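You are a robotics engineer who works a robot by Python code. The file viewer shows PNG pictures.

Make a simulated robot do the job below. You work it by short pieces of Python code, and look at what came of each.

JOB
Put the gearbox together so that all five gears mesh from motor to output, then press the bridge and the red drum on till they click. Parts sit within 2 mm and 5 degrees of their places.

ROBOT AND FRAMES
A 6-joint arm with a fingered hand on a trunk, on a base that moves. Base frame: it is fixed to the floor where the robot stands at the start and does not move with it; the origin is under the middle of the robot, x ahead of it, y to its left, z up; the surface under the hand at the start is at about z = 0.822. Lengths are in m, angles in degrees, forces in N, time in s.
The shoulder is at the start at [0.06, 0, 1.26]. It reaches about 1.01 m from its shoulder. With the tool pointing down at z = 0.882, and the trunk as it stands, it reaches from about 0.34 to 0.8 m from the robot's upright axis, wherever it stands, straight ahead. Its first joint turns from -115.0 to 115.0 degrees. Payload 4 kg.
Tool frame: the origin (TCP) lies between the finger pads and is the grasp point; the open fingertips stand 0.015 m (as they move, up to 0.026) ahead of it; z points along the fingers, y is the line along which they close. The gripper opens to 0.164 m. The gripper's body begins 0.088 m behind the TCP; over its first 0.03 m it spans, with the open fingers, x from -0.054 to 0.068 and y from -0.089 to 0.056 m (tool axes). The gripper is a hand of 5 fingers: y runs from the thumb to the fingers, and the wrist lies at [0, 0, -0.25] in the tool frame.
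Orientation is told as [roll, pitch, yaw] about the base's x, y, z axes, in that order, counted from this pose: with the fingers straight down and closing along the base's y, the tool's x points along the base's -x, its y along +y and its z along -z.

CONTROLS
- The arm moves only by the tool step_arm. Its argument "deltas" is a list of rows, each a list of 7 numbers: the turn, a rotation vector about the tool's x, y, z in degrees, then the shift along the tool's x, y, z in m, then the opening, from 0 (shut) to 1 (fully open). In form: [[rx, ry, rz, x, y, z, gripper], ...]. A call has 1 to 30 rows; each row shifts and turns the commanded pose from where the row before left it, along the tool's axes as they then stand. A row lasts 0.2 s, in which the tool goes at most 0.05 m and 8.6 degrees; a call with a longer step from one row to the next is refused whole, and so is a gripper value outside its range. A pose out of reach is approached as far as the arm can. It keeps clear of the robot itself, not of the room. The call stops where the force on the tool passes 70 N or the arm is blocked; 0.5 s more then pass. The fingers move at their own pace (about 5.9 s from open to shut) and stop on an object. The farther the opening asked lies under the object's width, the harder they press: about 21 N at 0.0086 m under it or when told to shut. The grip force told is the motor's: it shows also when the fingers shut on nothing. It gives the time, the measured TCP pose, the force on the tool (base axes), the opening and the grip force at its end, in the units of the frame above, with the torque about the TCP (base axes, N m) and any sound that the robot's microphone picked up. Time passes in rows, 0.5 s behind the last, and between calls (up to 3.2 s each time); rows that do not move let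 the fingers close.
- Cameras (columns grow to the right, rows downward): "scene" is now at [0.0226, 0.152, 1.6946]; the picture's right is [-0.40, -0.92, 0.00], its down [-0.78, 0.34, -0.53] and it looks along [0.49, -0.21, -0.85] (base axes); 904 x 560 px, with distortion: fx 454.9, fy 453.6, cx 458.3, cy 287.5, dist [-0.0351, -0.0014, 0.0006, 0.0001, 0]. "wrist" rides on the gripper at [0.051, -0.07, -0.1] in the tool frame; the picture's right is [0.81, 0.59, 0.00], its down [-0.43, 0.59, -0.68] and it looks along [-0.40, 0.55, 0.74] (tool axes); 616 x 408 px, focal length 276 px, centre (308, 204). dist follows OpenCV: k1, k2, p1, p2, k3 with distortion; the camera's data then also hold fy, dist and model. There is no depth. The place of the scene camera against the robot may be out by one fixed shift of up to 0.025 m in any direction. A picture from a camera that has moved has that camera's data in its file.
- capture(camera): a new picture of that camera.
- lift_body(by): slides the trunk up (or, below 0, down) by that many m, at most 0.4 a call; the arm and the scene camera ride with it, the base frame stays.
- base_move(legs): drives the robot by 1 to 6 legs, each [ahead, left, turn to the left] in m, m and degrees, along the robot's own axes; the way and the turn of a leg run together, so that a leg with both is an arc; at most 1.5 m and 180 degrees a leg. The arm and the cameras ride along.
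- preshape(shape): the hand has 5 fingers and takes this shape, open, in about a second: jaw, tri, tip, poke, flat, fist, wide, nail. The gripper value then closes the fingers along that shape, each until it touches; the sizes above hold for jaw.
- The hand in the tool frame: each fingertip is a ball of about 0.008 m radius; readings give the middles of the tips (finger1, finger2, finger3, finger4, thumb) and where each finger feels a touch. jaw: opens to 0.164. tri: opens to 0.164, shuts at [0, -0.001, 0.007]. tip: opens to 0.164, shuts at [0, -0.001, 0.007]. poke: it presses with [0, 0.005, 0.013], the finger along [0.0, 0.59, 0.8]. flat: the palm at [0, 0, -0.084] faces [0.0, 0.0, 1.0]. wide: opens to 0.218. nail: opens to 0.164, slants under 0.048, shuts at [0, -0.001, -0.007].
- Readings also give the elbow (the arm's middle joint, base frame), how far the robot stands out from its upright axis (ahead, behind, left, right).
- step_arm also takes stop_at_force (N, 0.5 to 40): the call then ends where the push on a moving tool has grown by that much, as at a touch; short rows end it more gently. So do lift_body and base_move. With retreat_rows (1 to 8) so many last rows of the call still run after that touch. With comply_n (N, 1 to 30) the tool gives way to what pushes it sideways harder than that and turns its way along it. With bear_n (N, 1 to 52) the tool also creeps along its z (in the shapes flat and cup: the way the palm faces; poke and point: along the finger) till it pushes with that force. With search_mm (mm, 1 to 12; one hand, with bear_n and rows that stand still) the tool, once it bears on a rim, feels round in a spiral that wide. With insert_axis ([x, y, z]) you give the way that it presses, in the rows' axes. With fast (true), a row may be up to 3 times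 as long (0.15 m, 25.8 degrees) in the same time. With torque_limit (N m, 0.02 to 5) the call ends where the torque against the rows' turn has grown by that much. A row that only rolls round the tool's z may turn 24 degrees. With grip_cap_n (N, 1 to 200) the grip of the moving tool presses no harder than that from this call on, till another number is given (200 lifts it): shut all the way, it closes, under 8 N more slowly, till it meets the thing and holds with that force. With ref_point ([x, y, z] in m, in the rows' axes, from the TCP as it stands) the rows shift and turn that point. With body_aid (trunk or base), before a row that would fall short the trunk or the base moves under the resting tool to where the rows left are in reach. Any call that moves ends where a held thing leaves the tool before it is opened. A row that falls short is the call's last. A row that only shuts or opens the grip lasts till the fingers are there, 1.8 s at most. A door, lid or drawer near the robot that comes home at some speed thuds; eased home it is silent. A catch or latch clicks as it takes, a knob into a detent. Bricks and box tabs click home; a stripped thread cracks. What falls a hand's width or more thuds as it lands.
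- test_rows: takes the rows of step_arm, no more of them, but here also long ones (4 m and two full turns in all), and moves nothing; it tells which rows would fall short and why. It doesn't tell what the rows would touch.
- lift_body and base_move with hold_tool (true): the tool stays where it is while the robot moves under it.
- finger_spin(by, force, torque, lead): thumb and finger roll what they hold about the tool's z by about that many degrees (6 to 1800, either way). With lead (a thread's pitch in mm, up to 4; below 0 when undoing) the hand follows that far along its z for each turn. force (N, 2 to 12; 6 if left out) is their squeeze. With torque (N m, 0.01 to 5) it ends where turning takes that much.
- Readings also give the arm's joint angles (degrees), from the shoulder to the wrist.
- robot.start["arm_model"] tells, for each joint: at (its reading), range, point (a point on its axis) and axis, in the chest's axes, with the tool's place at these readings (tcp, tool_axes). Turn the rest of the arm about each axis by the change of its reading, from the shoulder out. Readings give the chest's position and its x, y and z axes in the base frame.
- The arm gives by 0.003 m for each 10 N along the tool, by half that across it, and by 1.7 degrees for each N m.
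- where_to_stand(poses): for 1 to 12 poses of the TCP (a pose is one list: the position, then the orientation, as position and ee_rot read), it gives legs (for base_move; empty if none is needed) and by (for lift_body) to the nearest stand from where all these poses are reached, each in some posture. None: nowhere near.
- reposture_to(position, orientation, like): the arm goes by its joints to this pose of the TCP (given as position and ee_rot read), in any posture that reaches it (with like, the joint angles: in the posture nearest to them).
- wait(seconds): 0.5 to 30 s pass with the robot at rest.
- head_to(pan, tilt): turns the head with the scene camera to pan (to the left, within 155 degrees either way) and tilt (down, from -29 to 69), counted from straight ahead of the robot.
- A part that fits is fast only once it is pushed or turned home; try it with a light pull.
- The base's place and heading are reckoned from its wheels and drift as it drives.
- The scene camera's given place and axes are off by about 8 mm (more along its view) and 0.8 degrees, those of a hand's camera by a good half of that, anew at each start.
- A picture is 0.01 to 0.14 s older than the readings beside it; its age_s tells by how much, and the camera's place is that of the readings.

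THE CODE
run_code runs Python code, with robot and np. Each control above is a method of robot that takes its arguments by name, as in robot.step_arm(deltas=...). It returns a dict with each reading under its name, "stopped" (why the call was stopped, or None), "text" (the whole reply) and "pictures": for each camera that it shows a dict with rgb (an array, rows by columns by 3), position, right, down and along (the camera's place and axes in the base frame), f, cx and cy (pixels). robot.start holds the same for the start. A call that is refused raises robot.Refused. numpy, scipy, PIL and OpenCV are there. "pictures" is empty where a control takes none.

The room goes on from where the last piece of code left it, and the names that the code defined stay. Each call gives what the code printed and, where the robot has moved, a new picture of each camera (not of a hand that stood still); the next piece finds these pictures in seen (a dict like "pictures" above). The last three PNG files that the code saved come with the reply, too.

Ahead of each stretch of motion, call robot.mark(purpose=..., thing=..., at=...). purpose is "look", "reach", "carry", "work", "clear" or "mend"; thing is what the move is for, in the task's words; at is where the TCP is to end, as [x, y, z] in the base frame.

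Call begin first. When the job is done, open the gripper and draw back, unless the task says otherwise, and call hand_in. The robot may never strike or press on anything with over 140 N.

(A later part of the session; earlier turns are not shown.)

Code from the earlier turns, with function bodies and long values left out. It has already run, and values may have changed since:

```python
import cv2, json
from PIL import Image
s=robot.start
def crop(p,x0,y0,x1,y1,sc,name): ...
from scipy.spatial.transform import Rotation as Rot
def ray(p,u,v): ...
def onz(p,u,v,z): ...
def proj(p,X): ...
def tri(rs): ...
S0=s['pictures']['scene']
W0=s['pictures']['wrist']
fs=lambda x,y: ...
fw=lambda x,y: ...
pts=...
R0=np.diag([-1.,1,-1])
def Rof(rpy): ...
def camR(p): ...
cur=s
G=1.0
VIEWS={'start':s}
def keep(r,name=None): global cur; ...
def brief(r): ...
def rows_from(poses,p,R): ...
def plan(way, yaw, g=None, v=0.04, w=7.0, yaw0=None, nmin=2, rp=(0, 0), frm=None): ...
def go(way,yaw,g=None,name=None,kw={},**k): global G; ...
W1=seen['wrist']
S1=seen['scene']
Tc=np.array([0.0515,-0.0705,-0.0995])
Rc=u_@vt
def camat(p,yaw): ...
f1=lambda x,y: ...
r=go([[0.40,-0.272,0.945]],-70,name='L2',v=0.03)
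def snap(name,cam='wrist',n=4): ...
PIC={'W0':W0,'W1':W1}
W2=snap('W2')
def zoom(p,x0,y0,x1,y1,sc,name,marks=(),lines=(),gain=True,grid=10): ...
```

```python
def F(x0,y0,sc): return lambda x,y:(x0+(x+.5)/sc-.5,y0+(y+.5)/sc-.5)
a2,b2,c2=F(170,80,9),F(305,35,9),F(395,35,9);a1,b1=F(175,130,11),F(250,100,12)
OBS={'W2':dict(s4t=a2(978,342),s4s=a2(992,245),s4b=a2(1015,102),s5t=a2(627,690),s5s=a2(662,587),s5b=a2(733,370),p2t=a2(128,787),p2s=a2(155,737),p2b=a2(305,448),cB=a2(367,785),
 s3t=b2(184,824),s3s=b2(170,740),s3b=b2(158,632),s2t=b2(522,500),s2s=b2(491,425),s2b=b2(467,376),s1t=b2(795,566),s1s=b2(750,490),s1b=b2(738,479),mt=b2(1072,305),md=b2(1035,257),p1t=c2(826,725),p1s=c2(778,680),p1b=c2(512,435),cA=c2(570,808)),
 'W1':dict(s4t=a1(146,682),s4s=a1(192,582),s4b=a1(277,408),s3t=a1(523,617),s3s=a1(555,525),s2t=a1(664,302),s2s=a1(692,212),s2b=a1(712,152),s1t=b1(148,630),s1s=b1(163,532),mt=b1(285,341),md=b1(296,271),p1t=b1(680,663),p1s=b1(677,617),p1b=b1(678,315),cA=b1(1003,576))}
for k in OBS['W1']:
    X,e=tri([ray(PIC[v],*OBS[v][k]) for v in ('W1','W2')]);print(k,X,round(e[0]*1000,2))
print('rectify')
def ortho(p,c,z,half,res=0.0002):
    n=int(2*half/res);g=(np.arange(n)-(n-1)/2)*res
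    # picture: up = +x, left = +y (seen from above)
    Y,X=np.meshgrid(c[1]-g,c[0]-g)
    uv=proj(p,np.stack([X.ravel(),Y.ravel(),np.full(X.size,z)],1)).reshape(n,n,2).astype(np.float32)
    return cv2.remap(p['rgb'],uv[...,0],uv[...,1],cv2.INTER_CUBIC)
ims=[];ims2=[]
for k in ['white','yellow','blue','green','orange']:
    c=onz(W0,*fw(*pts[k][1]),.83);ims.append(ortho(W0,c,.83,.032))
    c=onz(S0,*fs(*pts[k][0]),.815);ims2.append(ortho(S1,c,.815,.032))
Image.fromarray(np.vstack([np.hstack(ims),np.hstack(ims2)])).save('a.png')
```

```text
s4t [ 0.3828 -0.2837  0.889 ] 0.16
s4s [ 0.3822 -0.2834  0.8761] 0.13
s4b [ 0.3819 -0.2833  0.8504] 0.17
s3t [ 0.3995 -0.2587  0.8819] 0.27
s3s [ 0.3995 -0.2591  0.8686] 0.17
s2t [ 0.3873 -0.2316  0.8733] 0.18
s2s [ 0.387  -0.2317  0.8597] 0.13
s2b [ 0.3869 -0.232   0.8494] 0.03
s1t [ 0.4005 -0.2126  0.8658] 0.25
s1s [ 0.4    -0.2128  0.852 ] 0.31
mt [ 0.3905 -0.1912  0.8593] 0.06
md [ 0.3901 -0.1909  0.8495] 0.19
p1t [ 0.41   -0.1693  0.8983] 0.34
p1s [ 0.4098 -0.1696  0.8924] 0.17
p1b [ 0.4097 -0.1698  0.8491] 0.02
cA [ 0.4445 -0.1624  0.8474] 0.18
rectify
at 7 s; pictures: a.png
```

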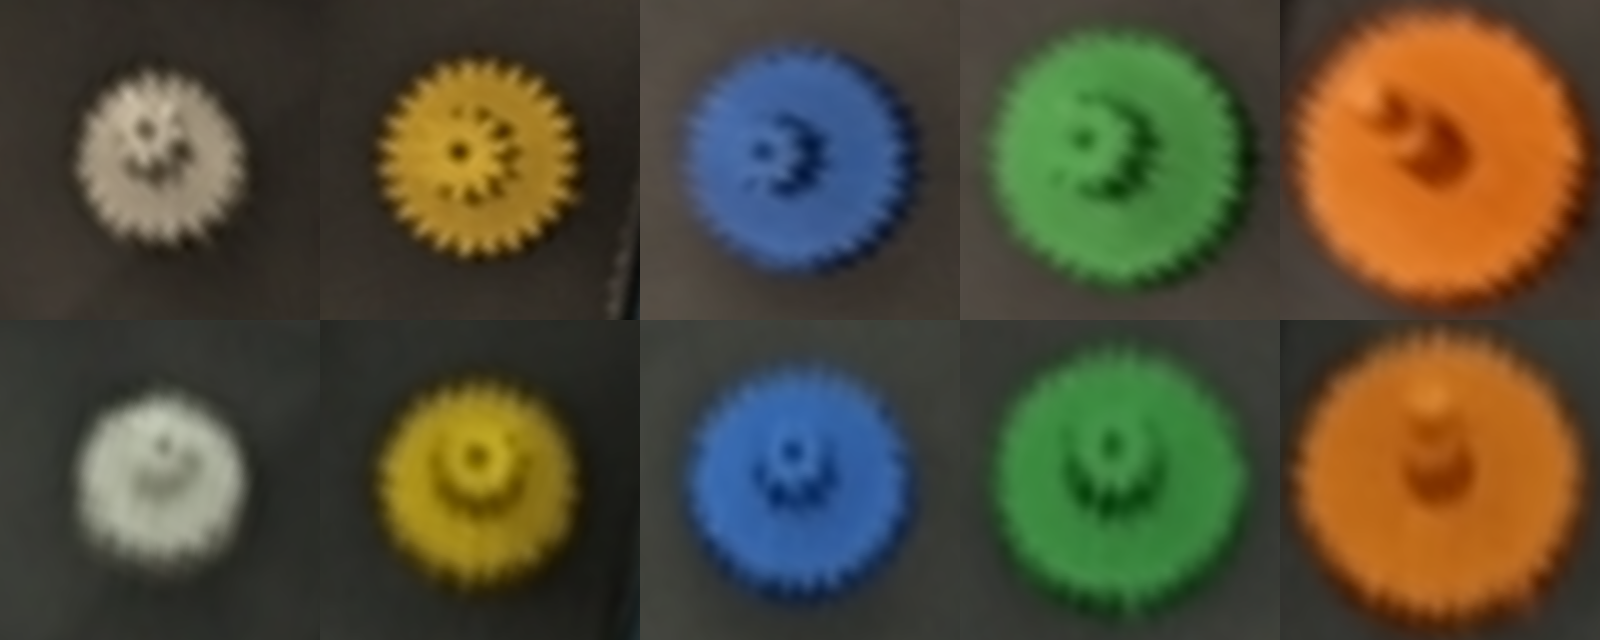

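```python
zb=.8493
Pb={k:onz(W2,*OBS['W2'][k],zb) for k in ['p1b','md','s1b','s2b','s3b','s4b','s5b','p2b']}
for k in Pb:print(k,Pb[k])
v=np.array(list(Pb.values()));print(np.linalg.norm(np.diff(v,axis=0),axis=1),np.linalg.norm(v[0]-v[-1]),np.linalg.norm(v[0]-v[-2]))
def ring(p,c,z,r,n=720):
    t=np.arange(n)*2*np.pi/n
    uv=proj(p,np.stack([c[0]+r*np.cos(t),c[1]+r*np.sin(t),np.full(n,z)],1)).astype(np.float32)
    return cv2.remap(p['rgb'].astype(np.float32),uv[None,:,0],uv[None,:,1],cv2.INTER_CUBIC)[0]
def spec(p,c,z,rs,lo,hi):
    f=sum(np.fft.rfft(ring(p,c,z,r).sum(1)) for r in rs)/len(rs)/360
    o=np.argsort(-abs(f[lo:hi]))[:3]+lo
    return [(int(k),round(float(abs(f[k])),1),round(float(np.degrees(-np.angle(f[k]))/k%(360/k)),2)) for k in o]
for k,R in zip(['white','yellow','blue','green','orange'],[.0175,.0207,.0233,.0263,.0295]):
    c=onz(W0,*fw(*pts[k][1]),.83);print(k,spec(W0,c,.83,[R-.0005,R-.001,R-.0015],14,50))
print('motor',spec(W2,onz(W2,*OBS['W2']['mt'],.8585),.8585,[.0055,.006,.0065],5,16))
Image.fromarray(np.hstack([ortho(W2,onz(W2,*OBS['W2']['mt'],.8585),.8585,.015,.00005),ortho(W1,onz(W1,*OBS['W1']['mt'],.8585),.8585,.015,.00005)])).save('a.png')
Image.fromarray(ortho(W2,[.395,-.26],zb,.115,.0002)[250:900]).save('b.png')
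```

```text
p1b [ 0.4096 -0.1699  0.8493]
md [ 0.3904 -0.1908  0.8493]
s1b [ 0.4004 -0.2131  0.8493]
s2b [ 0.387  -0.232   0.8493]
s3b [ 0.3996 -0.2592  0.8493]
s4b [ 0.3821 -0.2835  0.8493]
s5b [ 0.3964 -0.3136  0.8493]
p2b [ 0.3927 -0.3517  0.8493]
[0.0284 0.0245 0.0232 0.0299 0.0299 0.0334 0.0382] 0.1825835831371319 0.1443575451078197
white [(20, 29.1, 8.5), (16, 9.2, 7.83), (23, 7.8, 7.81)]
yellow [(24, 45.4, 6.98), (25, 22.4, 7.96), (23, 13.3, 13.27)]
blue [(28, 7.9, 5.54), (27, 7.6, 9.83), (30, 4.6, 9.52)]
green [(31, 6.7, 9.63), (32, 6.2, 4.51), (14, 5.7, 24.14)]
orange [(17, 6.8, 10.37), (35, 6.5, 4.67), (23, 6.3, 5.6)]
motor [(8, 64.8, 23.8), (7, 63.2, 48.28), (9, 28.5, 5.5)]
at 7 s; pictures: a.png, b.png
```

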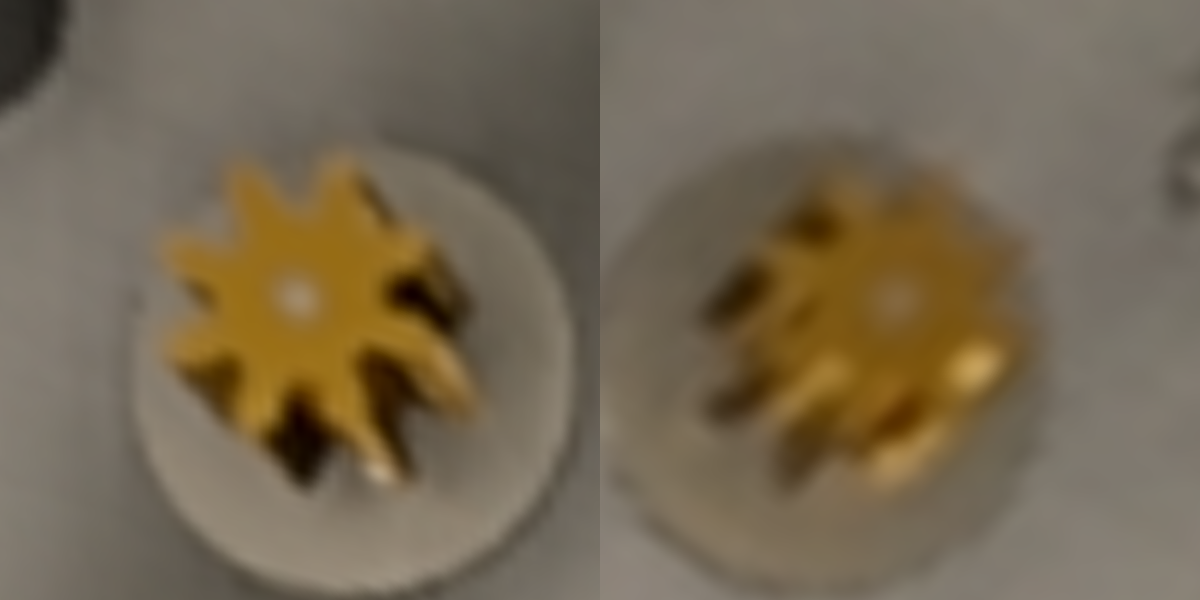

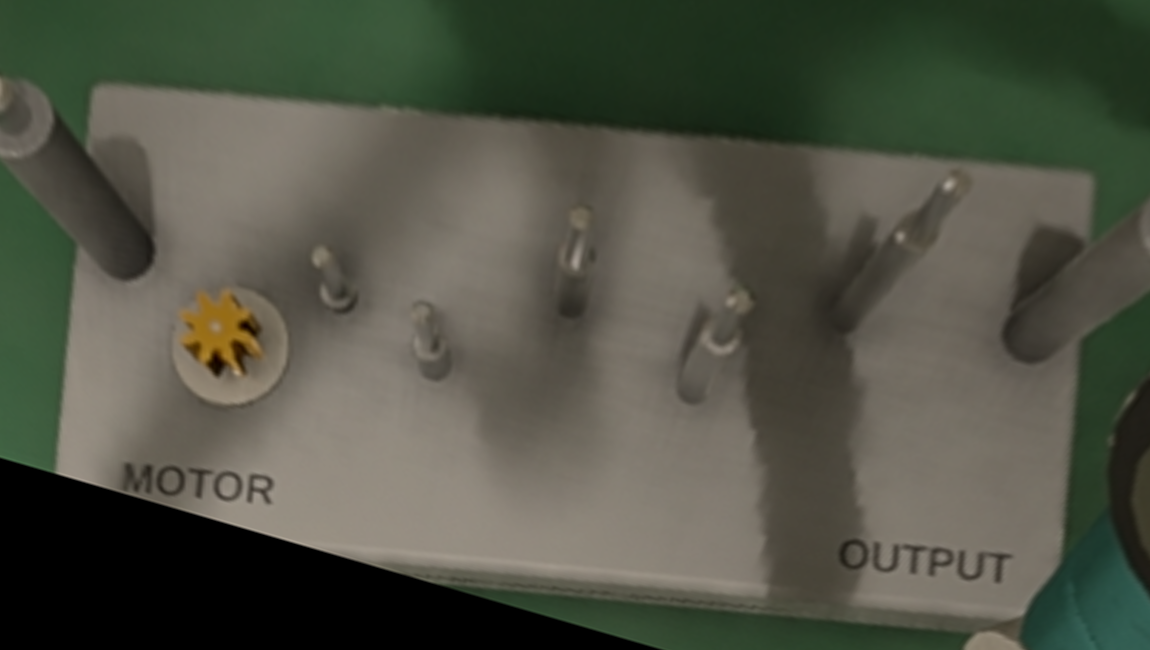

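```python
robot.mark(purpose='reach',thing='yellow gear',at=[0.5275,0.1445,0.842])
r=go([[0.50,0.06,0.96],[0.5275,0.1445,0.895]],-92,g=0.062/0.164,name='Y1',v=0.026)
W3=snap('W3')
```

```text
time: 12.4
position: [0.5287, 0.1444, 0.8952]
ee_rot: [0.3, -0.1, -92.1]
ft_force: [0.5, 0.6, -0.3]
ft_torque: [-0.01, -0.03, 0.03]
finger_gap: 0.0623
finger_force: 0.0
shape: tri
fingertips: [[0.1127, -0.0363, -0.0115], [0.0226, 0.0317, 0.0072], [-0.0233, 0.0311, 0.0068], [-0.1129, -0.0369, -0.0112], [-0.0006, -0.0386, 0.0061]]
joint angles: [-17.0, 43.3, 0.0, 109.9, -0.3, 26.4, 19.4]
joints allow a turn about the tool's z of: [150.0, -190.0]
at 12 s; pictures: scene, wrist
```

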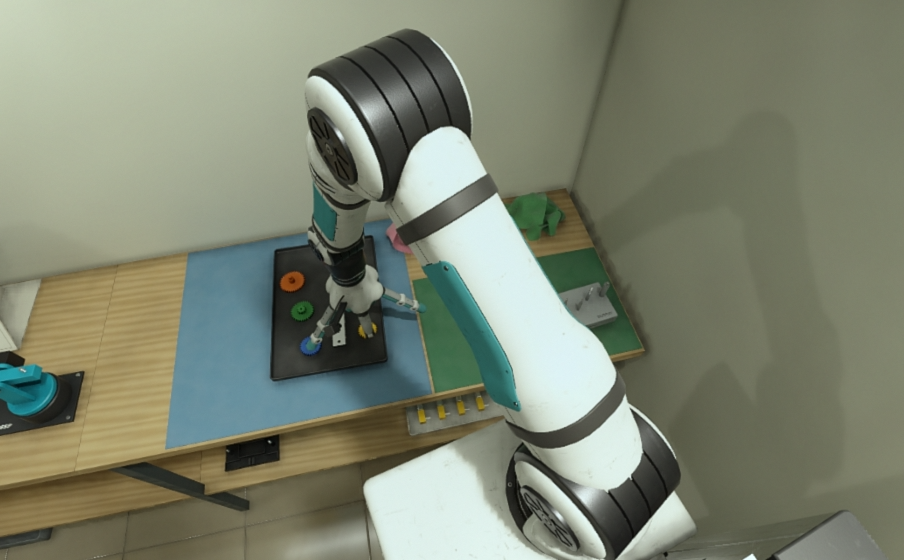

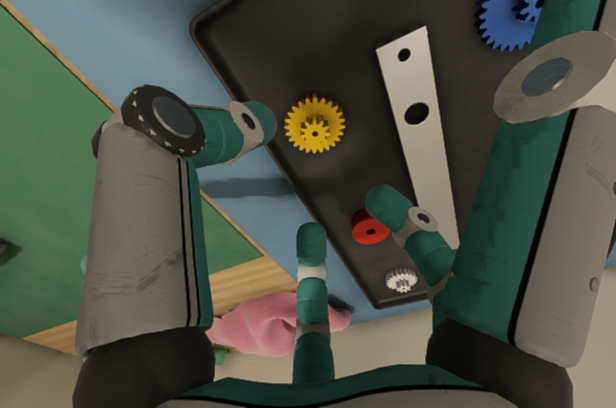

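```python
zoom(W3,235,85,355,165,9,'a.png');zoom(W3,365,15,445,135,8,'b.png');zoom(W3,285,175,465,300,6,'c.png');
```

```text
at 12 s; pictures: a.png, b.png, c.png
```

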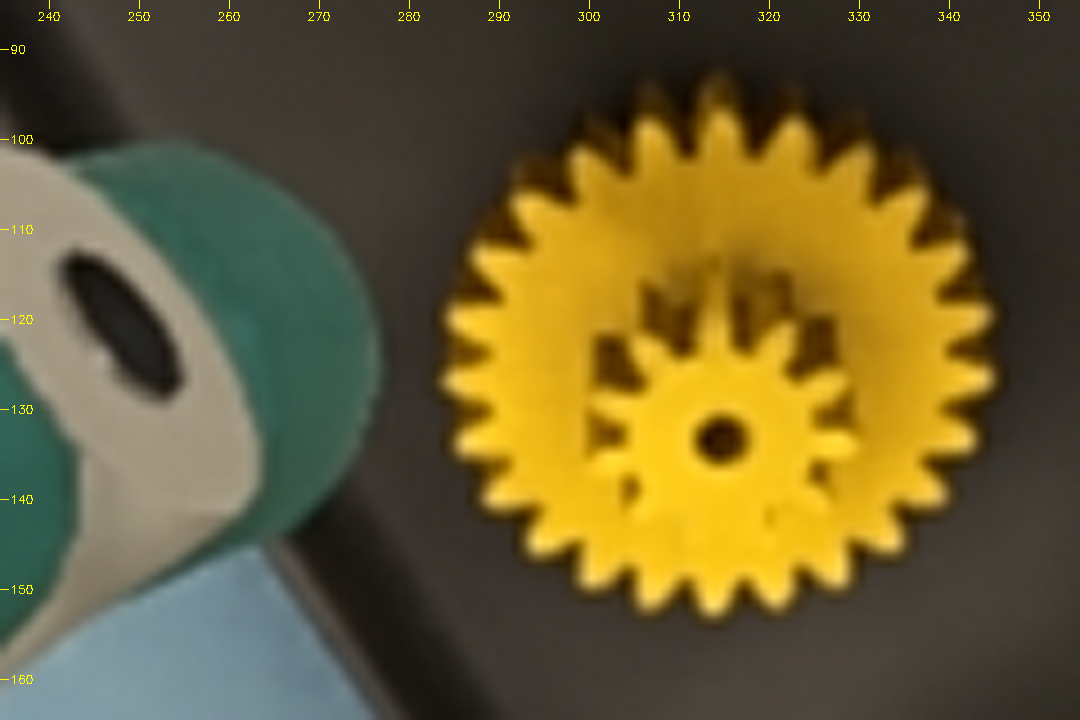

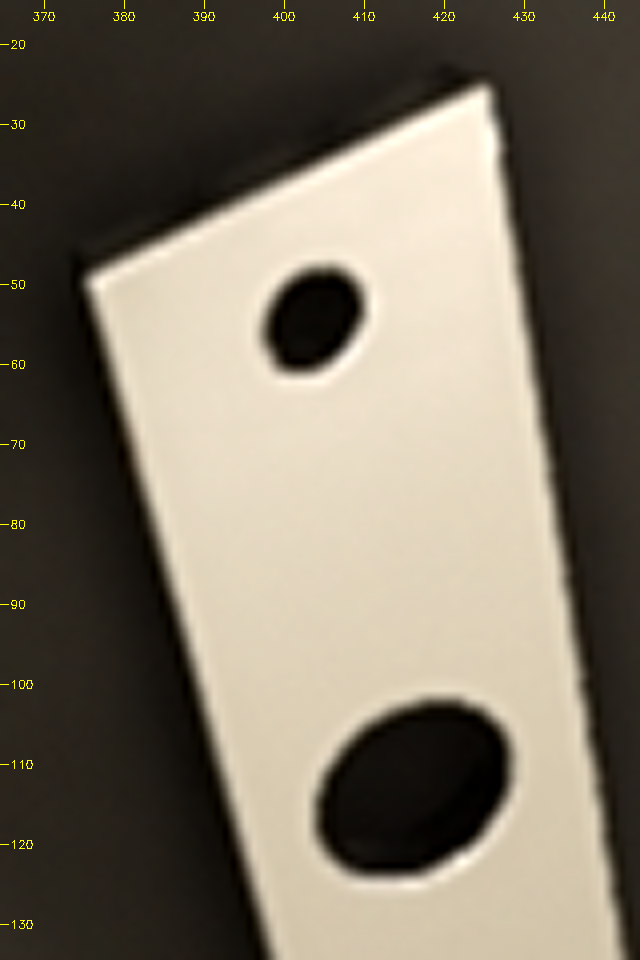

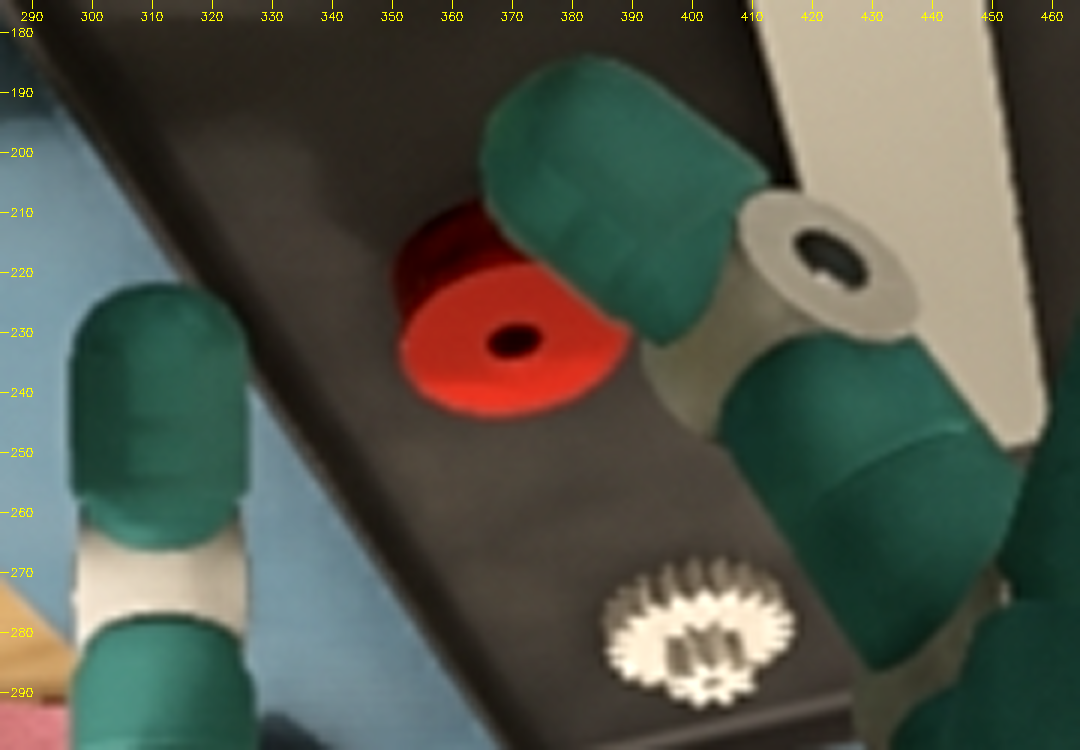

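```python
from scipy.optimize import least_squares
def blob(p,u,v,r,dark=True,it=4):
    g=p['rgb'].astype(float).sum(2)
    for _ in range(it):
        x0,y0=int(round(u-r-1)),int(round(v-r-1));n=int(2*r+4)
        Y,X=np.mgrid[y0:y0+n,x0:x0+n];c=g[y0:y0+n,x0:x0+n]*(-1 if dark else 1)
        d=np.hypot(X-u,Y-v);m=d<=r
        bg=np.median(c[(d>r-1.2)&m]);w=np.clip((c-bg)/(c[m].max()-bg)-.25,0,.5)*m
        u,v=(w*X).sum()/w.sum(),(w*Y).sum()/w.sum()
    return float(u),float(v)
a3,b3,c3=F(235,85,9),F(365,15,8),F(285,175,6)
OBS['W3']=dict(yh=blob(W3,*a3(721,439),5),h2=blob(W3,*b3(314,319),10),hb=blob(W3,*b3(414,788),17),dh=blob(W3,*c3(514,341),7),wh=c3(715,684),bc1=b3(82,277),bc2=b3(490,82))
OBS['W0']=dict(yh=blob(W0,*fw(787,286),2.6),h2=blob(W0,*fw(894,418),3.5),hb=blob(W0,*fw(787,457),5.5),dh=blob(W0,*fw(478,422),4.5),wh=fw(214,543),bc1=fw(911,370),bc2=fw(933,440))
print(OBS['W0'],OBS['W3'])
SIL=[('W3',4,a3(*q)) for q in [(380,350),(362,260),(300,190),(230,152),(362,445),(320,505)]]+[('W3',2,c3(*q)) for q in [(160,283),(105,301),(215,301),(71,372),(249,372)]]+[('W3',1,c3(*q)) for q in [(482,160),(497,110),(540,68),(590,54)]]
def toolpose(p):
    R=camR(p)@Rc.T;u,_,vt=np.linalg.svd(R);R=u@vt
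    return np.array(p['position'])-R@Tc,R
for k,p in PIC.items():
    R=Rof(p['rot']);print(k,R.T@(p['position']-p['tcp']),Rot.from_matrix(Rc.T@R.T@camR(p)).as_rotvec(degrees=True))
def corr(p,c,e=None):
    t,R=toolpose(p)
    if e is not None: t=t+e[:3];R=Rot.from_rotvec(e[3:]).as_matrix()@R
    C=R@Rc@Rot.from_rotvec(c[3:6]).as_matrix()
    q=dict(p);q.update(position=t+R@(Tc+c[:3]),right=C[:,0],down=C[:,1],along=C[:,2],t=t,R=R);return q
def BA(sil=True,zfix={},verbose=True):
    vs=list(OBS);ks=sorted({k for v in vs for k in OBS[v] if sum(k in OBS[w] for w in vs)>1 or k[:2] in('s5','p2')})
    X0=[]
    for k in ks:
        rs=[ray(PIC[v],*OBS[v][k]) for v in vs if k in OBS[v]]
        X0.append(tri(rs)[0] if len(rs)>1 else rs[0][0]+rs[0][1]*.2)
    def res(x):
        c=x[:6];E=x[6:6+6*len(vs)].reshape(-1,6);X=dict(zip(ks,x[6+6*len(vs):].reshape(-1,3)))
        o=[c[:3]/.003,c[3:]/np.radians(.4),(E[:,:3]/.0003).ravel(),(E[:,3:]/np.radians(.1)).ravel()]
        for v,e in zip(vs,E):
            q=corr(PIC[v],c,e);kk=[k for k in OBS[v] if k in X]
            if kk:o.append(((proj(q,np.array([X[k] for k in kk]))-np.array([OBS[v][k] for k in kk]))/.4).ravel())
        for a in ['s1','s2','s3','s4','s5','p1','p2']:
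            for b in 'sb':
                if a+b in X:o.append((X[a+'t']-X[a+b])[:2]/.0001)
            if a+'b' in X:o.append([(X[a+'b'][2]-X['p1b'][2])/.0001])
        o.append([(X[k][2]-X['h2'][2])/.0001 for k in('hb','bc1','bc2')])
        for k,z in zfix.items():o.append([(X[k][2]-z)/.0004])
        if sil:
            for v,i,uv in SIL:
                q=corr(PIC[v],c);a,d=ray(q,*uv);o.append([(np.linalg.norm(np.cross(q['t']+q['R']@PIC[v]['tips'][i]-a,d))-.008)/.0008])
        return np.concatenate(o)
    sol=least_squares(res,np.r_[np.zeros(6+6*len(vs)),np.ravel(X0)],x_scale=.001,loss='soft_l1',f_scale=1.5)
    x=sol.x;sd=np.sqrt(np.diag(np.linalg.inv(sol.jac.T@sol.jac)))
    print('cal mm',x[:3]*1e3,'+-',sd[:3]*1e3,'deg',np.degrees(x[3:6]),'+-',np.degrees(sd[3:6]),'rms',np.sqrt(np.mean(sol.fun**2)))
    X=dict(zip(ks,x[6+6*len(vs):].reshape(-1,3)))
    if verbose:
        for k in ks:print(k,X[k],end='; ')
        print()
    return x[:6],X,dict(zip(vs,x[6:6+6*len(vs)].reshape(-1,6)))
BA(False);CAL,XP,EV=BA(True)
```

```text
{'yh': (347.0767218831735, 111.90061028770704), 'h2': (368.42837776773604, 138.22413014008134), 'hb': (347.0052148894084, 146.00098903074988), 'dh': (285.22493929934103, 138.98361082206037), 'wh': (232.4, 163.2), 'bc1': (371.8, 128.6), 'bc2': (376.2, 142.6)} {'yh': (314.6740278135463, 133.40316765387587), 'h2': (403.6519667395009, 54.43943524119013), 'hb': (416.23954813642246, 113.17440782846452), 'dh': (370.264995452928, 231.3373136688941), 'wh': (403.75, 288.5833333333333), 'bc1': (374.8125, 49.1875), 'bc2': (425.8125, 24.8125)}
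W0 [ 0.0515 -0.0706 -0.0994] [-0.075  -0.0697 -0.1036]
W1 [ 0.0519 -0.0699 -0.098 ] [-0.0076  0.02    0.0452]
W2 [ 0.0506 -0.0704 -0.0991] [-0.0979 -0.0205  0.1632]
W3 [ 0.0517 -0.0702 -0.0997] [ 0.0501 -0.0297 -0.0579]
cal mm [-1.8995 -1.1444 -0.0333] +- [1.5736 1.425  2.9999] deg [-0.3929  0.2727  0.06  ] +- [0.199  0.2262 0.2436] rms 0.4059005236633284
bc1 [0.5135 0.2005 0.8298]; bc2 [0.5196 0.2264 0.8298]; cA [ 0.4452 -0.164   0.8489]; dh [0.6348 0.1289 0.8371]; h2 [0.5255 0.2117 0.8298]; hb [0.5617 0.2036 0.8298]; md [ 0.3909 -0.1926  0.8505]; mt [ 0.3912 -0.1929  0.8603]; p1b [ 0.4103 -0.1713  0.8504]; p1s [ 0.4103 -0.1712  0.8933]; p1t [ 0.4103 -0.1712  0.8995]; p2b [ 0.394  -0.3526  0.8504]; p2s [ 0.394  -0.3525  0.8932]; p2t [ 0.394  -0.3525  0.8994]; s1s [ 0.4011 -0.2143  0.8527]; s1t [ 0.4012 -0.2143  0.867 ]; s2b [ 0.3879 -0.2334  0.8504]; s2s [ 0.3879 -0.2334  0.8605]; s2t [ 0.3879 -0.2334  0.8743]; s3s [ 0.4003 -0.2605  0.8698]; s3t [ 0.4003 -0.2605  0.8828]; s4b [ 0.3832 -0.2851  0.8504]; s4s [ 0.3832 -0.2851  0.8765]; s4t [ 0.3832 -0.2851  0.8905]; s5b [ 0.3972 -0.3152  0.8504]; s5s [ 0.3972 -0.3152  0.885 ]; s5t [ 0.3972 -0.3152  0.8986]; wh [0.7388 0.1116 0.8387]; yh [0.5298 0.1477 0.8382]; 
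cal mm [-4.2905  0.0402 -1.4568] +- [0.7319 0.7727 1.0603] deg [-0.1715  0.4647 -0.0845] +- [0.1478 0.1736 0.1983] rms 0.477653370450101
bc1 [0.5135 0.1988 0.8333]; bc2 [0.5194 0.2244 0.8333]; cA [ 0.4458 -0.1651  0.8503]; dh [0.6343 0.1284 0.8394]; h2 [0.5253 0.2099 0.8333]; hb [0.561  0.202  0.8333]; md [ 0.3918 -0.1938  0.852 ]; mt [ 0.3921 -0.1942  0.8617]; p1b [ 0.4112 -0.1726  0.8517]; p1s [ 0.4112 -0.1725  0.8948]; p1t [ 0.4112 -0.1725  0.901 ]; p2b [ 0.3955 -0.3535  0.8517]; p2s [ 0.3956 -0.3535  0.8946]; p2t [ 0.3956 -0.3535  0.9008]; s1s [ 0.4021 -0.2156  0.854 ]; s1t [ 0.4021 -0.2155  0.8684]; s2b [ 0.389  -0.2347  0.8517]; s2s [ 0.389  -0.2346  0.8618]; s2t [ 0.389  -0.2346  0.8757]; s3s [ 0.4015 -0.2617  0.871 ]; s3t [ 0.4015 -0.2617  0.884 ]; s4b [ 0.3845 -0.2863  0.8517]; s4s [ 0.3845 -0.2863  0.8777]; s4t [ 0.3846 -0.2863  0.8918]; s5b [ 0.3986 -0.3163  0.8517]; s5s [ 0.3985 -0.3163  0.8864]; s5t [ 0.3985 -0.3163  0.9001]; wh [0.7379 0.1116 0.8405]; yh [0.5299 0.1467 0.8413];
at 12 s; pictures: none, as the robot has not moved
```

```python
def rel(steps,g=None,name=None,show=True,**kw):
    # steps: list of (dx,dy,dz,dyaw) in base axes
    global G
    G=G if g is None else g
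    p=np.array(cur['position']);R=Rof(cur['ee_rot']);q,Q=p,R;poses=[]
    for st in steps:
        q=q+np.array(st[:3]);Q=Rot.from_euler('z',st[3] if len(st)>3 else 0,degrees=True).as_matrix()@Q;poses.append((q,Q,G))
    r=keep(robot.step_arm(deltas=rows_from(poses,p,R),**kw),name)
    if show:brief(r)
    return r
r=go([[0.530,0.147,0.848]],-92,g=0.052/0.164,v=0.014)
W4=snap('W4')
r=rel([(0,0,-.0008)]*14,stop_at_force=2)
W5=snap('W5')
zoom(W5,230,110,400,260,6,'a.png');
```

```text
time: 14.0
position: [0.5309, 0.1444, 0.8477]
ee_rot: [0.3, -0.1, -92.1]
ft_force: [-0.6, -0.2, -0.2]
ft_torque: [-0.03, 0.03, 0.01]
finger_gap: 0.0519
finger_force: 0.0
shape: tri
fingertips: [[0.1115, -0.0357, -0.009], [0.0201, 0.0265, 0.0059], [-0.0189, 0.0272, 0.0068], [-0.1099, -0.0357, -0.0086], [-0.0004, -0.0336, 0.0073]]
joint angles: [-17.1, 50.0, 0.0, 107.0, -0.4, 22.7, 19.6]
joints allow a turn about the tool's z of: [150.0, -190.0]
time: 16.4
position: [0.5313, 0.1448, 0.8426]
ee_rot: [0.3, -0.1, -92.1]
ft_force: [-1.0, -0.9, 0.6]
ft_torque: [-0.02, 0.01, 0.0]
finger_gap: 0.053
finger_force: 0.1
shape: tri
fingertips: [[0.1115, -0.0357, -0.009], [0.0201, 0.0265, 0.0059], [-0.0189, 0.0272, 0.0068], [-0.1109, -0.0354, -0.0088], [0.0005, -0.0329, 0.0054]]
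joint angles: [-17.1, 50.9, 0.0, 106.5, -0.3, 22.2, 19.6]
joints allow a turn about the tool's z of: [150.0, -190.0]
stopped in row 10: the force on the tool changed by as much as was asked; the commanded pose now lies on the row's line, as far along as the tool got
at 16 s; pictures: scene, wrist, a.png
```

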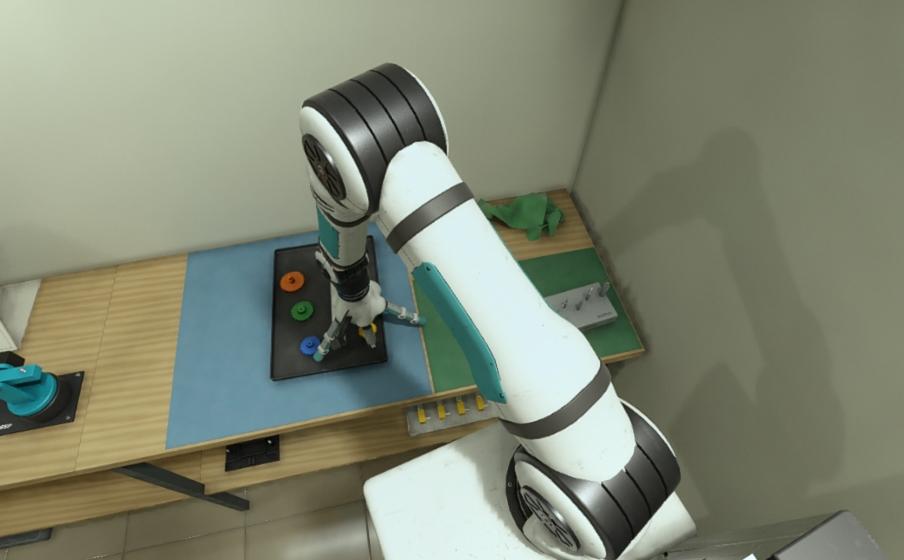

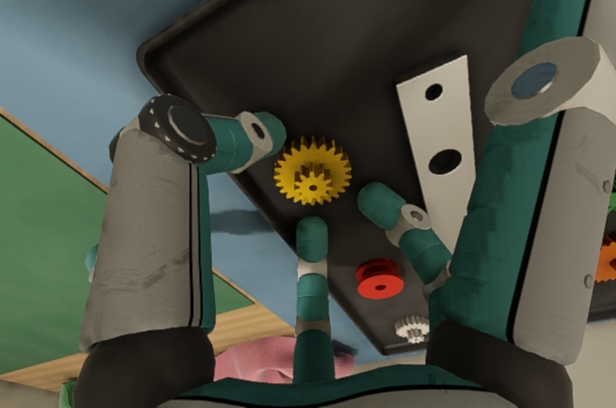

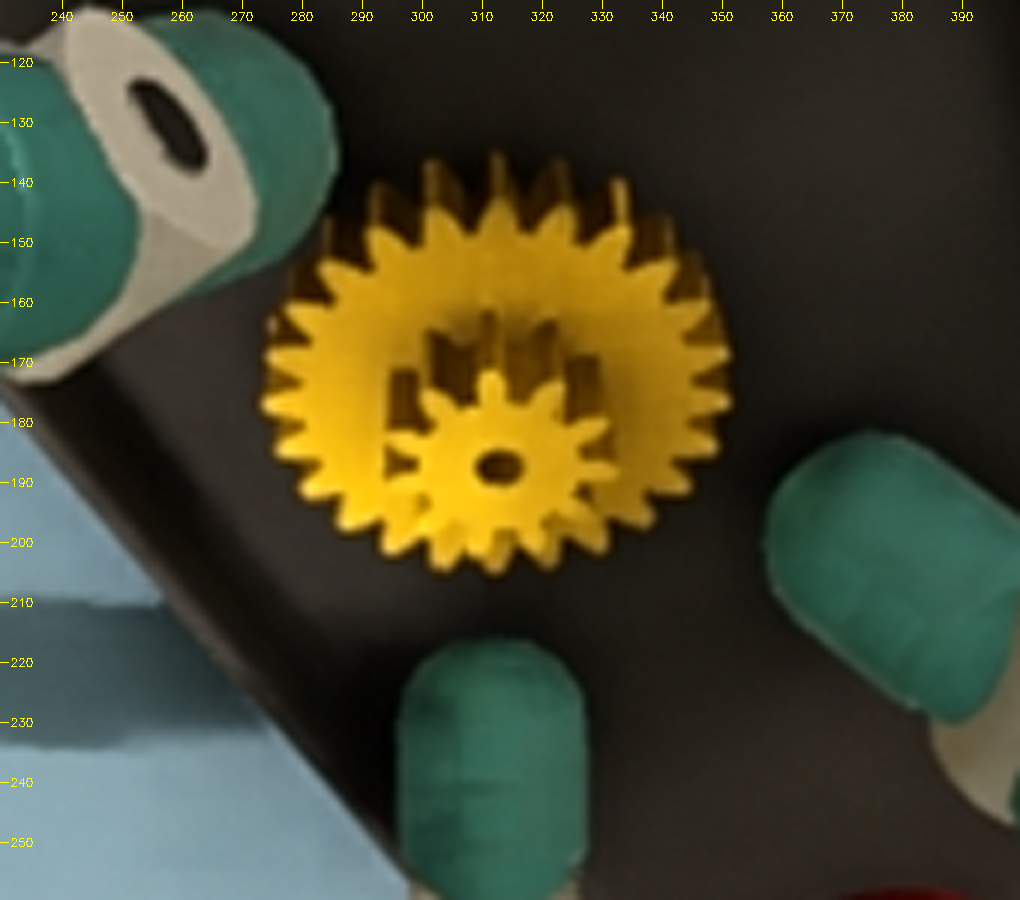

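```python
def track(v,spec_):
    q=corr(PIC[v],CAL);o={}
    for k,rm in spec_.items():
        uv=proj(q,XP[k])[0];d=(XP[k]-q['position'])@q['along']
        o[k]=blob(PIC[v],*uv,rm*276.3/d*1.15+2.5);print(v,k,uv,np.array(o[k])-uv)
    OBS[v]=o
for v in('W4','W5'):
    track(v,dict(yh=.0021,h2=.0032,hb=.0072,dh=.0037))
    print(toolpose(PIC[v])[0],PIC[v]['tcp'],Rot.from_matrix(toolpose(PIC[v])[1]@R0).as_euler('xyz',degrees=True))
a5=F(230,110,6)
SIL+=[('W5',4,a5(*q)) for q in [(339,150),(322,85),(270,35),(215,10),(322,208)]]+[('W5',2,a5(*q)) for q in [(493,636),(435,655),(550,655),(397,735),(588,735)]]+[('W5',1,a5(*q)) for q in [(764,540),(782,488),(825,446),(878,430)]]
CAL,XP,EV=BA(True)
for v in EV:print(v,EV[v][:3]*1e3,np.degrees(EV[v][3:]))
for v in('W3','W4','W5'):
    q=corr(PIC[v],CAL);kk=['yh','h2','hb','dh']
    f=lambda e:(proj(corr(PIC[v],CAL,np.r_[e,0,0,0]),np.array([XP[k] for k in kk]))-np.array([OBS[v][k] for k in kk])).ravel()
    so=least_squares(f,np.zeros(3),x_scale=.001);print(v,q['t']+so.x,so.fun.std())
```

```text
W4 yh [315.9425 176.7592] [-2.5795  3.0645]
W4 h2 [433.1391  81.4361] [-4.1047  4.7923]
W4 hb [444.2252 151.1522] [-3.6653  3.3536]
W4 dh [381.2427 277.8358] [-2.4419  1.7525]
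[0.5308 0.1437 0.8487] [0.5309 0.1444 0.8477] [  0.2379  -0.1074 -92.1234]
W5 yh [314.5193 187.5929] [-1.6752 -0.0947]
W5 h2 [435.6772  91.0764] [-2.3998  0.4996]
W5 hb [446.567  161.1913] [-2.0112  0.099 ]
W5 dh [381.4665 287.0108] [-1.5146 -0.0045]
[0.5303 0.1452 0.842 ] [0.5313 0.1448 0.8426] [  0.2994  -0.0376 -92.0775]
cal mm [-4.1928  0.6487 -0.7591] +- [0.5527 0.665  0.7915] deg [-0.1249  0.391  -0.1222] +- [0.1298 0.1519 0.1849] rms 0.6187619156524402
bc1 [0.5137 0.1981 0.833 ]; bc2 [0.5196 0.2236 0.8331]; cA [ 0.446  -0.1651  0.8496]; dh [0.6341 0.1276 0.8389]; h2 [0.5255 0.209  0.8331]; hb [0.561  0.2012 0.8331]; md [ 0.392  -0.1938  0.8514]; mt [ 0.3924 -0.1942  0.8611]; p1b [ 0.4114 -0.1726  0.8511]; p1s [ 0.4114 -0.1725  0.8941]; p1t [ 0.4114 -0.1725  0.9003]; p2b [ 0.3958 -0.3534  0.8511]; p2s [ 0.3958 -0.3533  0.894 ]; p2t [ 0.3958 -0.3533  0.9002]; s1s [ 0.4023 -0.2155  0.8534]; s1t [ 0.4024 -0.2155  0.8678]; s2b [ 0.3892 -0.2346  0.8511]; s2s [ 0.3892 -0.2346  0.8613]; s2t [ 0.3892 -0.2346  0.8752]; s3s [ 0.4017 -0.2616  0.8704]; s3t [ 0.4018 -0.2616  0.8835]; s4b [ 0.3848 -0.2862  0.8511]; s4s [ 0.3848 -0.2862  0.8772]; s4t [ 0.3848 -0.2862  0.8912]; s5b [ 0.3988 -0.3161  0.8511]; s5s [ 0.3988 -0.3161  0.8858]; s5t [ 0.3988 -0.3161  0.8995]; wh [0.7377 0.111  0.8399]; yh [0.5301 0.1462 0.841 ]; 
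W2 [-0.1579  0.0314 -0.1356] [-0.0021 -0.0307  0.05  ]
W1 [ 0.1579 -0.0314  0.1356] [ 0.0314 -0.0403 -0.0136]
W3 [ 0.0328 -0.5611  0.0427] [-0.0491 -0.0161  0.0006]
W0 [ 0.0154 -0.0884 -0.0728] [-0.0699  0.0086 -0.0508]
W4 [-0.4616  1.2759 -0.217 ] [0.001  0.0096 0.0451]
W5 [0.3456 0.0134 0.2595] [ 0.0096 -0.0119 -0.0013]
W3 [0.529  0.1439 0.8953] 0.05878447821022886
W4 [0.5303 0.1451 0.8485] 0.06675061743783209
W5 [0.5307 0.1452 0.8423] 0.040076103639669215
at 16 s; pictures: none, as the robot has not moved
```

```python
r=rel([(0,0,0)]*3,g=0.028/0.164,grip_cap_n=12)
W6=snap('W6')
robot.mark(purpose='carry',thing='yellow gear',at=[0.402,-0.2155,0.868])
if cur['finger_gap']>0.032:
    r=rel([(0,0,.004),(0,0,.008),(0,0,.008),(0,0,.008)])
    W7=snap('W7')
    Image.fromarray(np.hstack([zoom(W6,250,115,380,245,6,None),zoom(W7,250,115,380,245,6,None)])).save('a.png')
```

```text
time: 18.1
position: [0.531, 0.1465, 0.8446]
ee_rot: [-0.1, 0.2, -92.1]
ft_force: [0.5, 0.3, 5.1]
mean force: [0.3, 0.16, 2.02]
ft_torque: [-0.04, -0.04, -0.06]
finger_gap: 0.0356
finger_force: 11.6
shape: tri
fingertips: [[0.0943, -0.0314, 0.0025], [0.0121, 0.0171, 0.0039], [-0.0123, 0.0167, 0.0044], [-0.0998, -0.033, -0.0004], [-0.0004, -0.0201, 0.004]]
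touch: [-, [0.0117, 0.0148, 0.0116], [-0.0103, 0.0143, 0.012], -, [0.0026, -0.0196, 0.0119]]
joint angles: [-17.1, 50.8, 0.0, 106.3, 0.3, 22.8, 18.8]
joints allow a turn about the tool's z of: [150.0, -190.0]
time: 19.3
position: [0.5312, 0.1454, 0.8702]
ee_rot: [-0.1, 0.2, -92.1]
ft_force: [-0.2, 0.6, -0.6]
ft_torque: [0.01, 0.0, -0.02]
finger_gap: 0.0356
finger_force: 12.0
shape: tri
fingertips: [[0.0888, -0.0289, 0.005], [0.0121, 0.0171, 0.0039], [-0.0132, 0.0162, 0.0032], [-0.0906, -0.0284, 0.005], [-0.0004, -0.0201, 0.004]]
touch: [-, [0.0135, 0.0136, 0.0136], [-0.0101, 0.0149, 0.0115], -, [0.0025, -0.0194, 0.0117]]
joint angles: [-17.0, 47.0, 0.0, 108.0, 0.4, 25.0, 18.8]
joints allow a turn about the tool's z of: [150.0, -190.0]
at 19 s; pictures: scene, wrist, a.png
```

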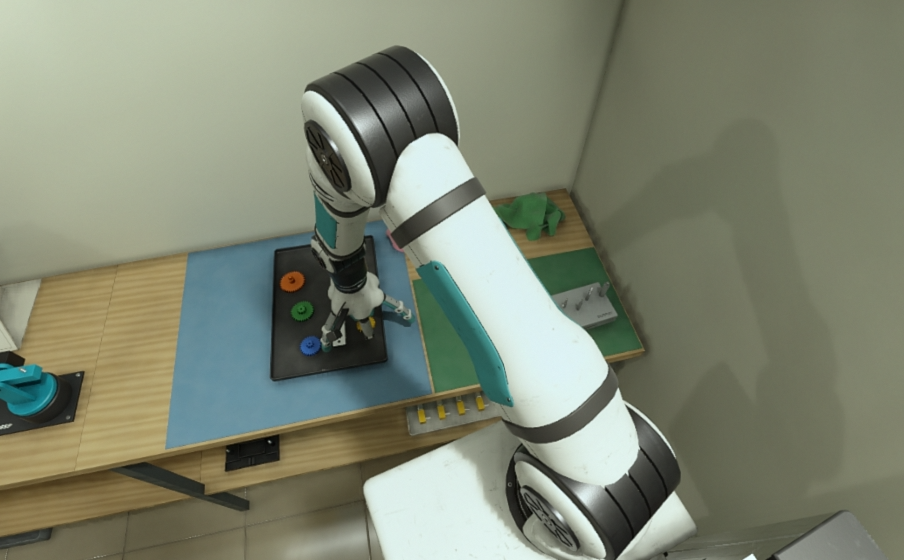

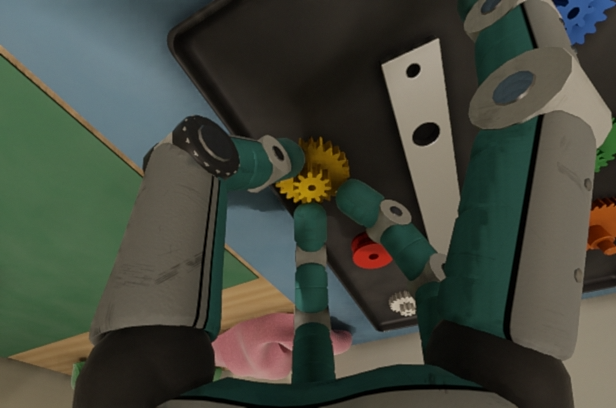

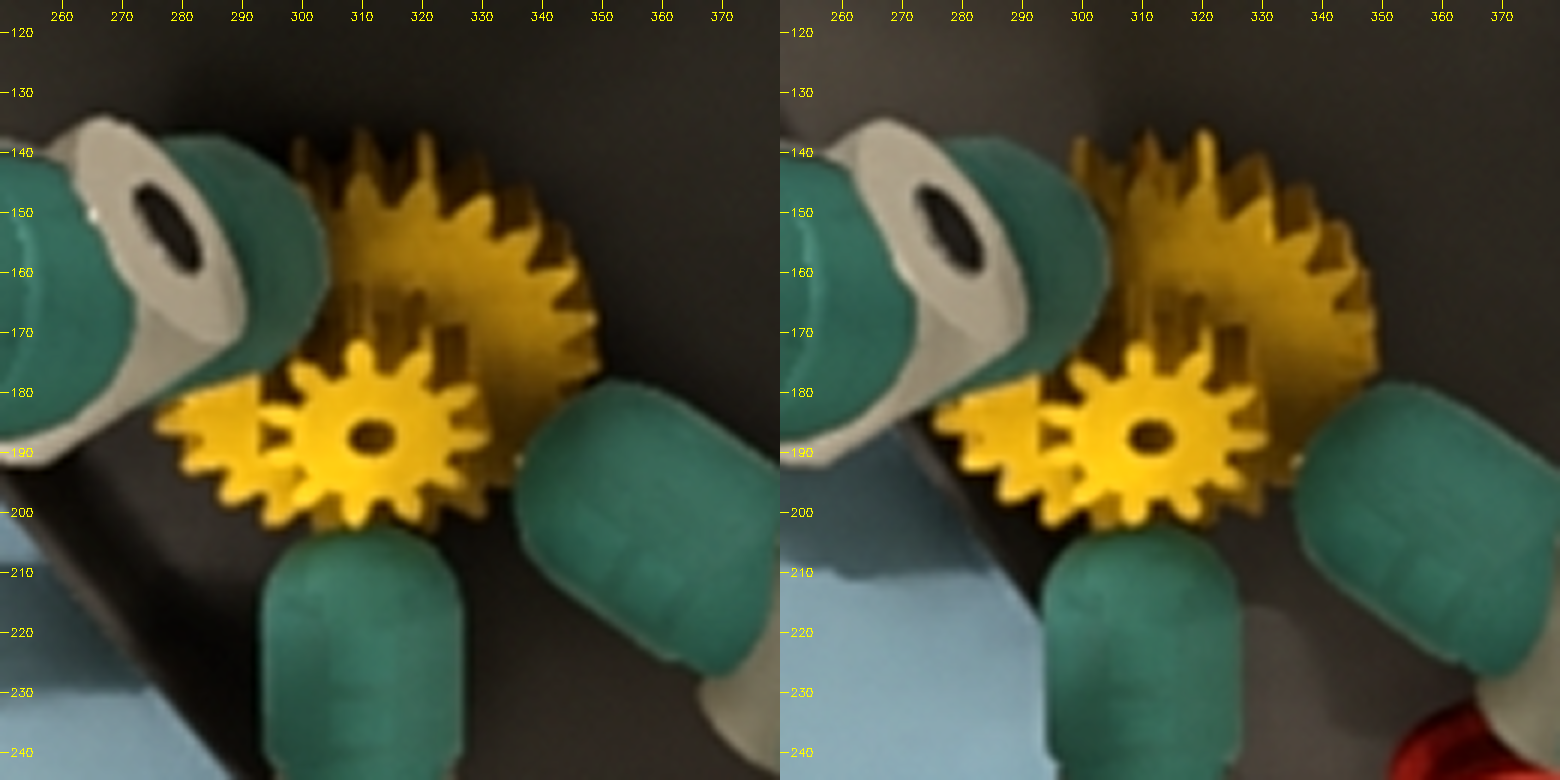

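```python
def locate(v,rot=True,sp=.001,sr=.1,px=.25,show=True):
    kk=[k for k in OBS[v] if k in XP]
    def f(e): return np.r_[((proj(corr(PIC[v],CAL,e),np.array([XP[k] for k in kk]))-np.array([OBS[v][k] for k in kk]))/px).ravel(),e[:3]/sp,e[3:]/np.radians(sr)]
    so=least_squares(f,np.zeros(6),x_scale=.001,loss='soft_l1',f_scale=1.5);q=corr(PIC[v],CAL,so.x)
    if show:print(v,'tcp',q['t'],'d mm',so.x[:3]*1e3,'deg',np.degrees(so.x[3:]),'res',dict(zip(kk,(so.fun[:-6]*px).reshape(-1,2).round(2).tolist())))
    return q
track('W6',dict(h2=.0032,hb=.0072,dh=.0037))
q6=locate('W6');q5=locate('W5')
def outline(c,N,ph,R=np.eye(3),m=.0015):
    rp=N*m/2;P=[]
    for i in range(N):
        a=np.radians(ph)+2*np.pi*i/N
        for rr,hw in[(rp-1.25*m,-.95*m),(rp,-.66*m),(rp+m,-.22*m),(rp+m,.22*m),(rp,.66*m),(rp-1.25*m,.95*m)]:
            b=a+hw/max(rr,rp*.95);P.append([rr*np.cos(b),rr*np.sin(b),0])
    P.append(P[0]);return np.array(c)+np.array(P)@R.T
def sample(img,uv):
    uv=np.asarray(uv,np.float32);sh=uv.shape[:-1];uv=uv.reshape(-1,2)
    from scipy.ndimage import map_coordinates
    return map_coordinates(img,[uv[:,1],uv[:,0]],order=1,mode='nearest').reshape(sh)
from scipy.optimize import minimize
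def dens(P,n=3):
    t=(np.arange(n)+.5)/n;A,B=P[:-1],P[1:]
    M=(A[:,None]*(1-t[None,:,None])+B[:,None]*t[None,:,None]).reshape(-1,3);D=np.repeat(B-A,n,0)
    L=np.linalg.norm(D,axis=1);Nn=np.cross(D/L[:,None],[0,0,1]);return M,Nn,L
def gscore(q,img,c,N,ph,mask=None,R=np.eye(3),d=.00035):
    M,Nn,L=dens(outline(c,N,ph,R));e=sample(img,proj(q,M-d*Nn))-sample(img,proj(q,M+d*Nn))
    if mask is not None:e=e*sample(mask,proj(q,M))
    return (e*L).sum()/.1
def lum(q,s=.6):return cv2.GaussianBlur(q['rgb'].astype(np.float32).sum(2),(0,0),s)
def fitg(q,c,N,free_z=False,mask=None,img=None,fix=False):
    img=lum(q) if img is None else img
    phs=np.linspace(0,360/N,24,endpoint=False);ph=phs[np.argmax([gscore(q,img,c,N,p,mask) for p in phs])]
    d=(np.array(c)-q['position']);d/=d[2]
    cc=lambda x:np.array(c)+(np.array([x[0],x[1],0])*(not fix)+d*x[2]*free_z)*1e-3
    so=minimize(lambda x:-gscore(q,img,cc(x),N,ph+x[3],mask)+1e-3*x@x,np.zeros(4),method='Nelder-Mead',options=dict(initial_simplex=np.vstack([np.zeros(4),np.eye(4)*.4]),xatol=.005,fatol=.01))
    return cc(so.x),(ph+so.x[3])%(360/N),-so.fun
w5=fitg(q5,XP['yh']-[0,0,.008],24,True);p5=fitg(q5,XP['yh'],11);print(w5,p5)
h6=onz(q6,*blob(W6,311.5,187.5,6),XP['yh'][2]);print('h6',h6,blob(W6,311.5,187.5,6),blob(W7,311.5,187.5,6))
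w6=fitg(q6,h6-[0,0,.008],24);p6=fitg(q6,h6,11);print(w6,p6)
print('in tool',q6['R'].T@(h6-q6['t']),q6['R'].T@[0,0,1])
Image.fromarray(np.hstack([zoom(W5,265,130,360,215,8,None,lines=[proj(q5,outline(w5[0],24,w5[1])),proj(q5,outline(p5[0],11,p5[1]))]),zoom(W6,265,130,360,215,8,None,lines=[proj(q6,outline(w6[0],24,w6[1])),proj(q6,outline(p6[0],11,p6[1]))])])).save('a.png')
```

```text
W6 h2 [431.1786  88.2976] [-0.7877  2.2682]
W6 hb [442.9319 158.2956] [-0.7402  1.4507]
W6 dh [379.5589 285.1604] [-0.5331  0.5763]
W6 tcp [0.5307 0.1457 0.8441] d mm [-0.6033  0.5771  0.0224] deg [-0.0099 -0.0136  0.041 ] res {'h2': [-0.01, -0.08], 'hb': [-0.04, 0.07], 'dh': [0.09, 0.01]}
W5 tcp [0.5307 0.1452 0.8423] d mm [0.3674 0.012  0.3169] deg [-0.0014  0.0037  0.0146] res {'yh': [-0.0, 0.03], 'h2': [0.01, -0.03], 'hb': [-0.04, 0.03], 'dh': [0.04, -0.02]}
(array([0.5292, 0.1467, 0.8339]), np.float64(7.398756628777979), np.float64(562.3469128010012)) (array([0.53  , 0.1461, 0.841 ]), np.float64(16.14201082195731), np.float64(215.6818556417353))
h6 [0.5308 0.1453 0.841 ] (311.4987200890373, 187.4569838619922) (311.3652664223287, 187.44068226670424)
(array([0.5305, 0.1455, 0.833 ]), np.float64(9.412085120046962), np.float64(264.10989253667543)) (array([0.5309, 0.1453, 0.841 ]), np.float64(18.589525356199015), np.float64(263.6828686171439))
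in tool [-0.0004  0.0002  0.0031] [ 0.0018 -0.0003 -1.    ]
at 19 s; pictures: a.png
```

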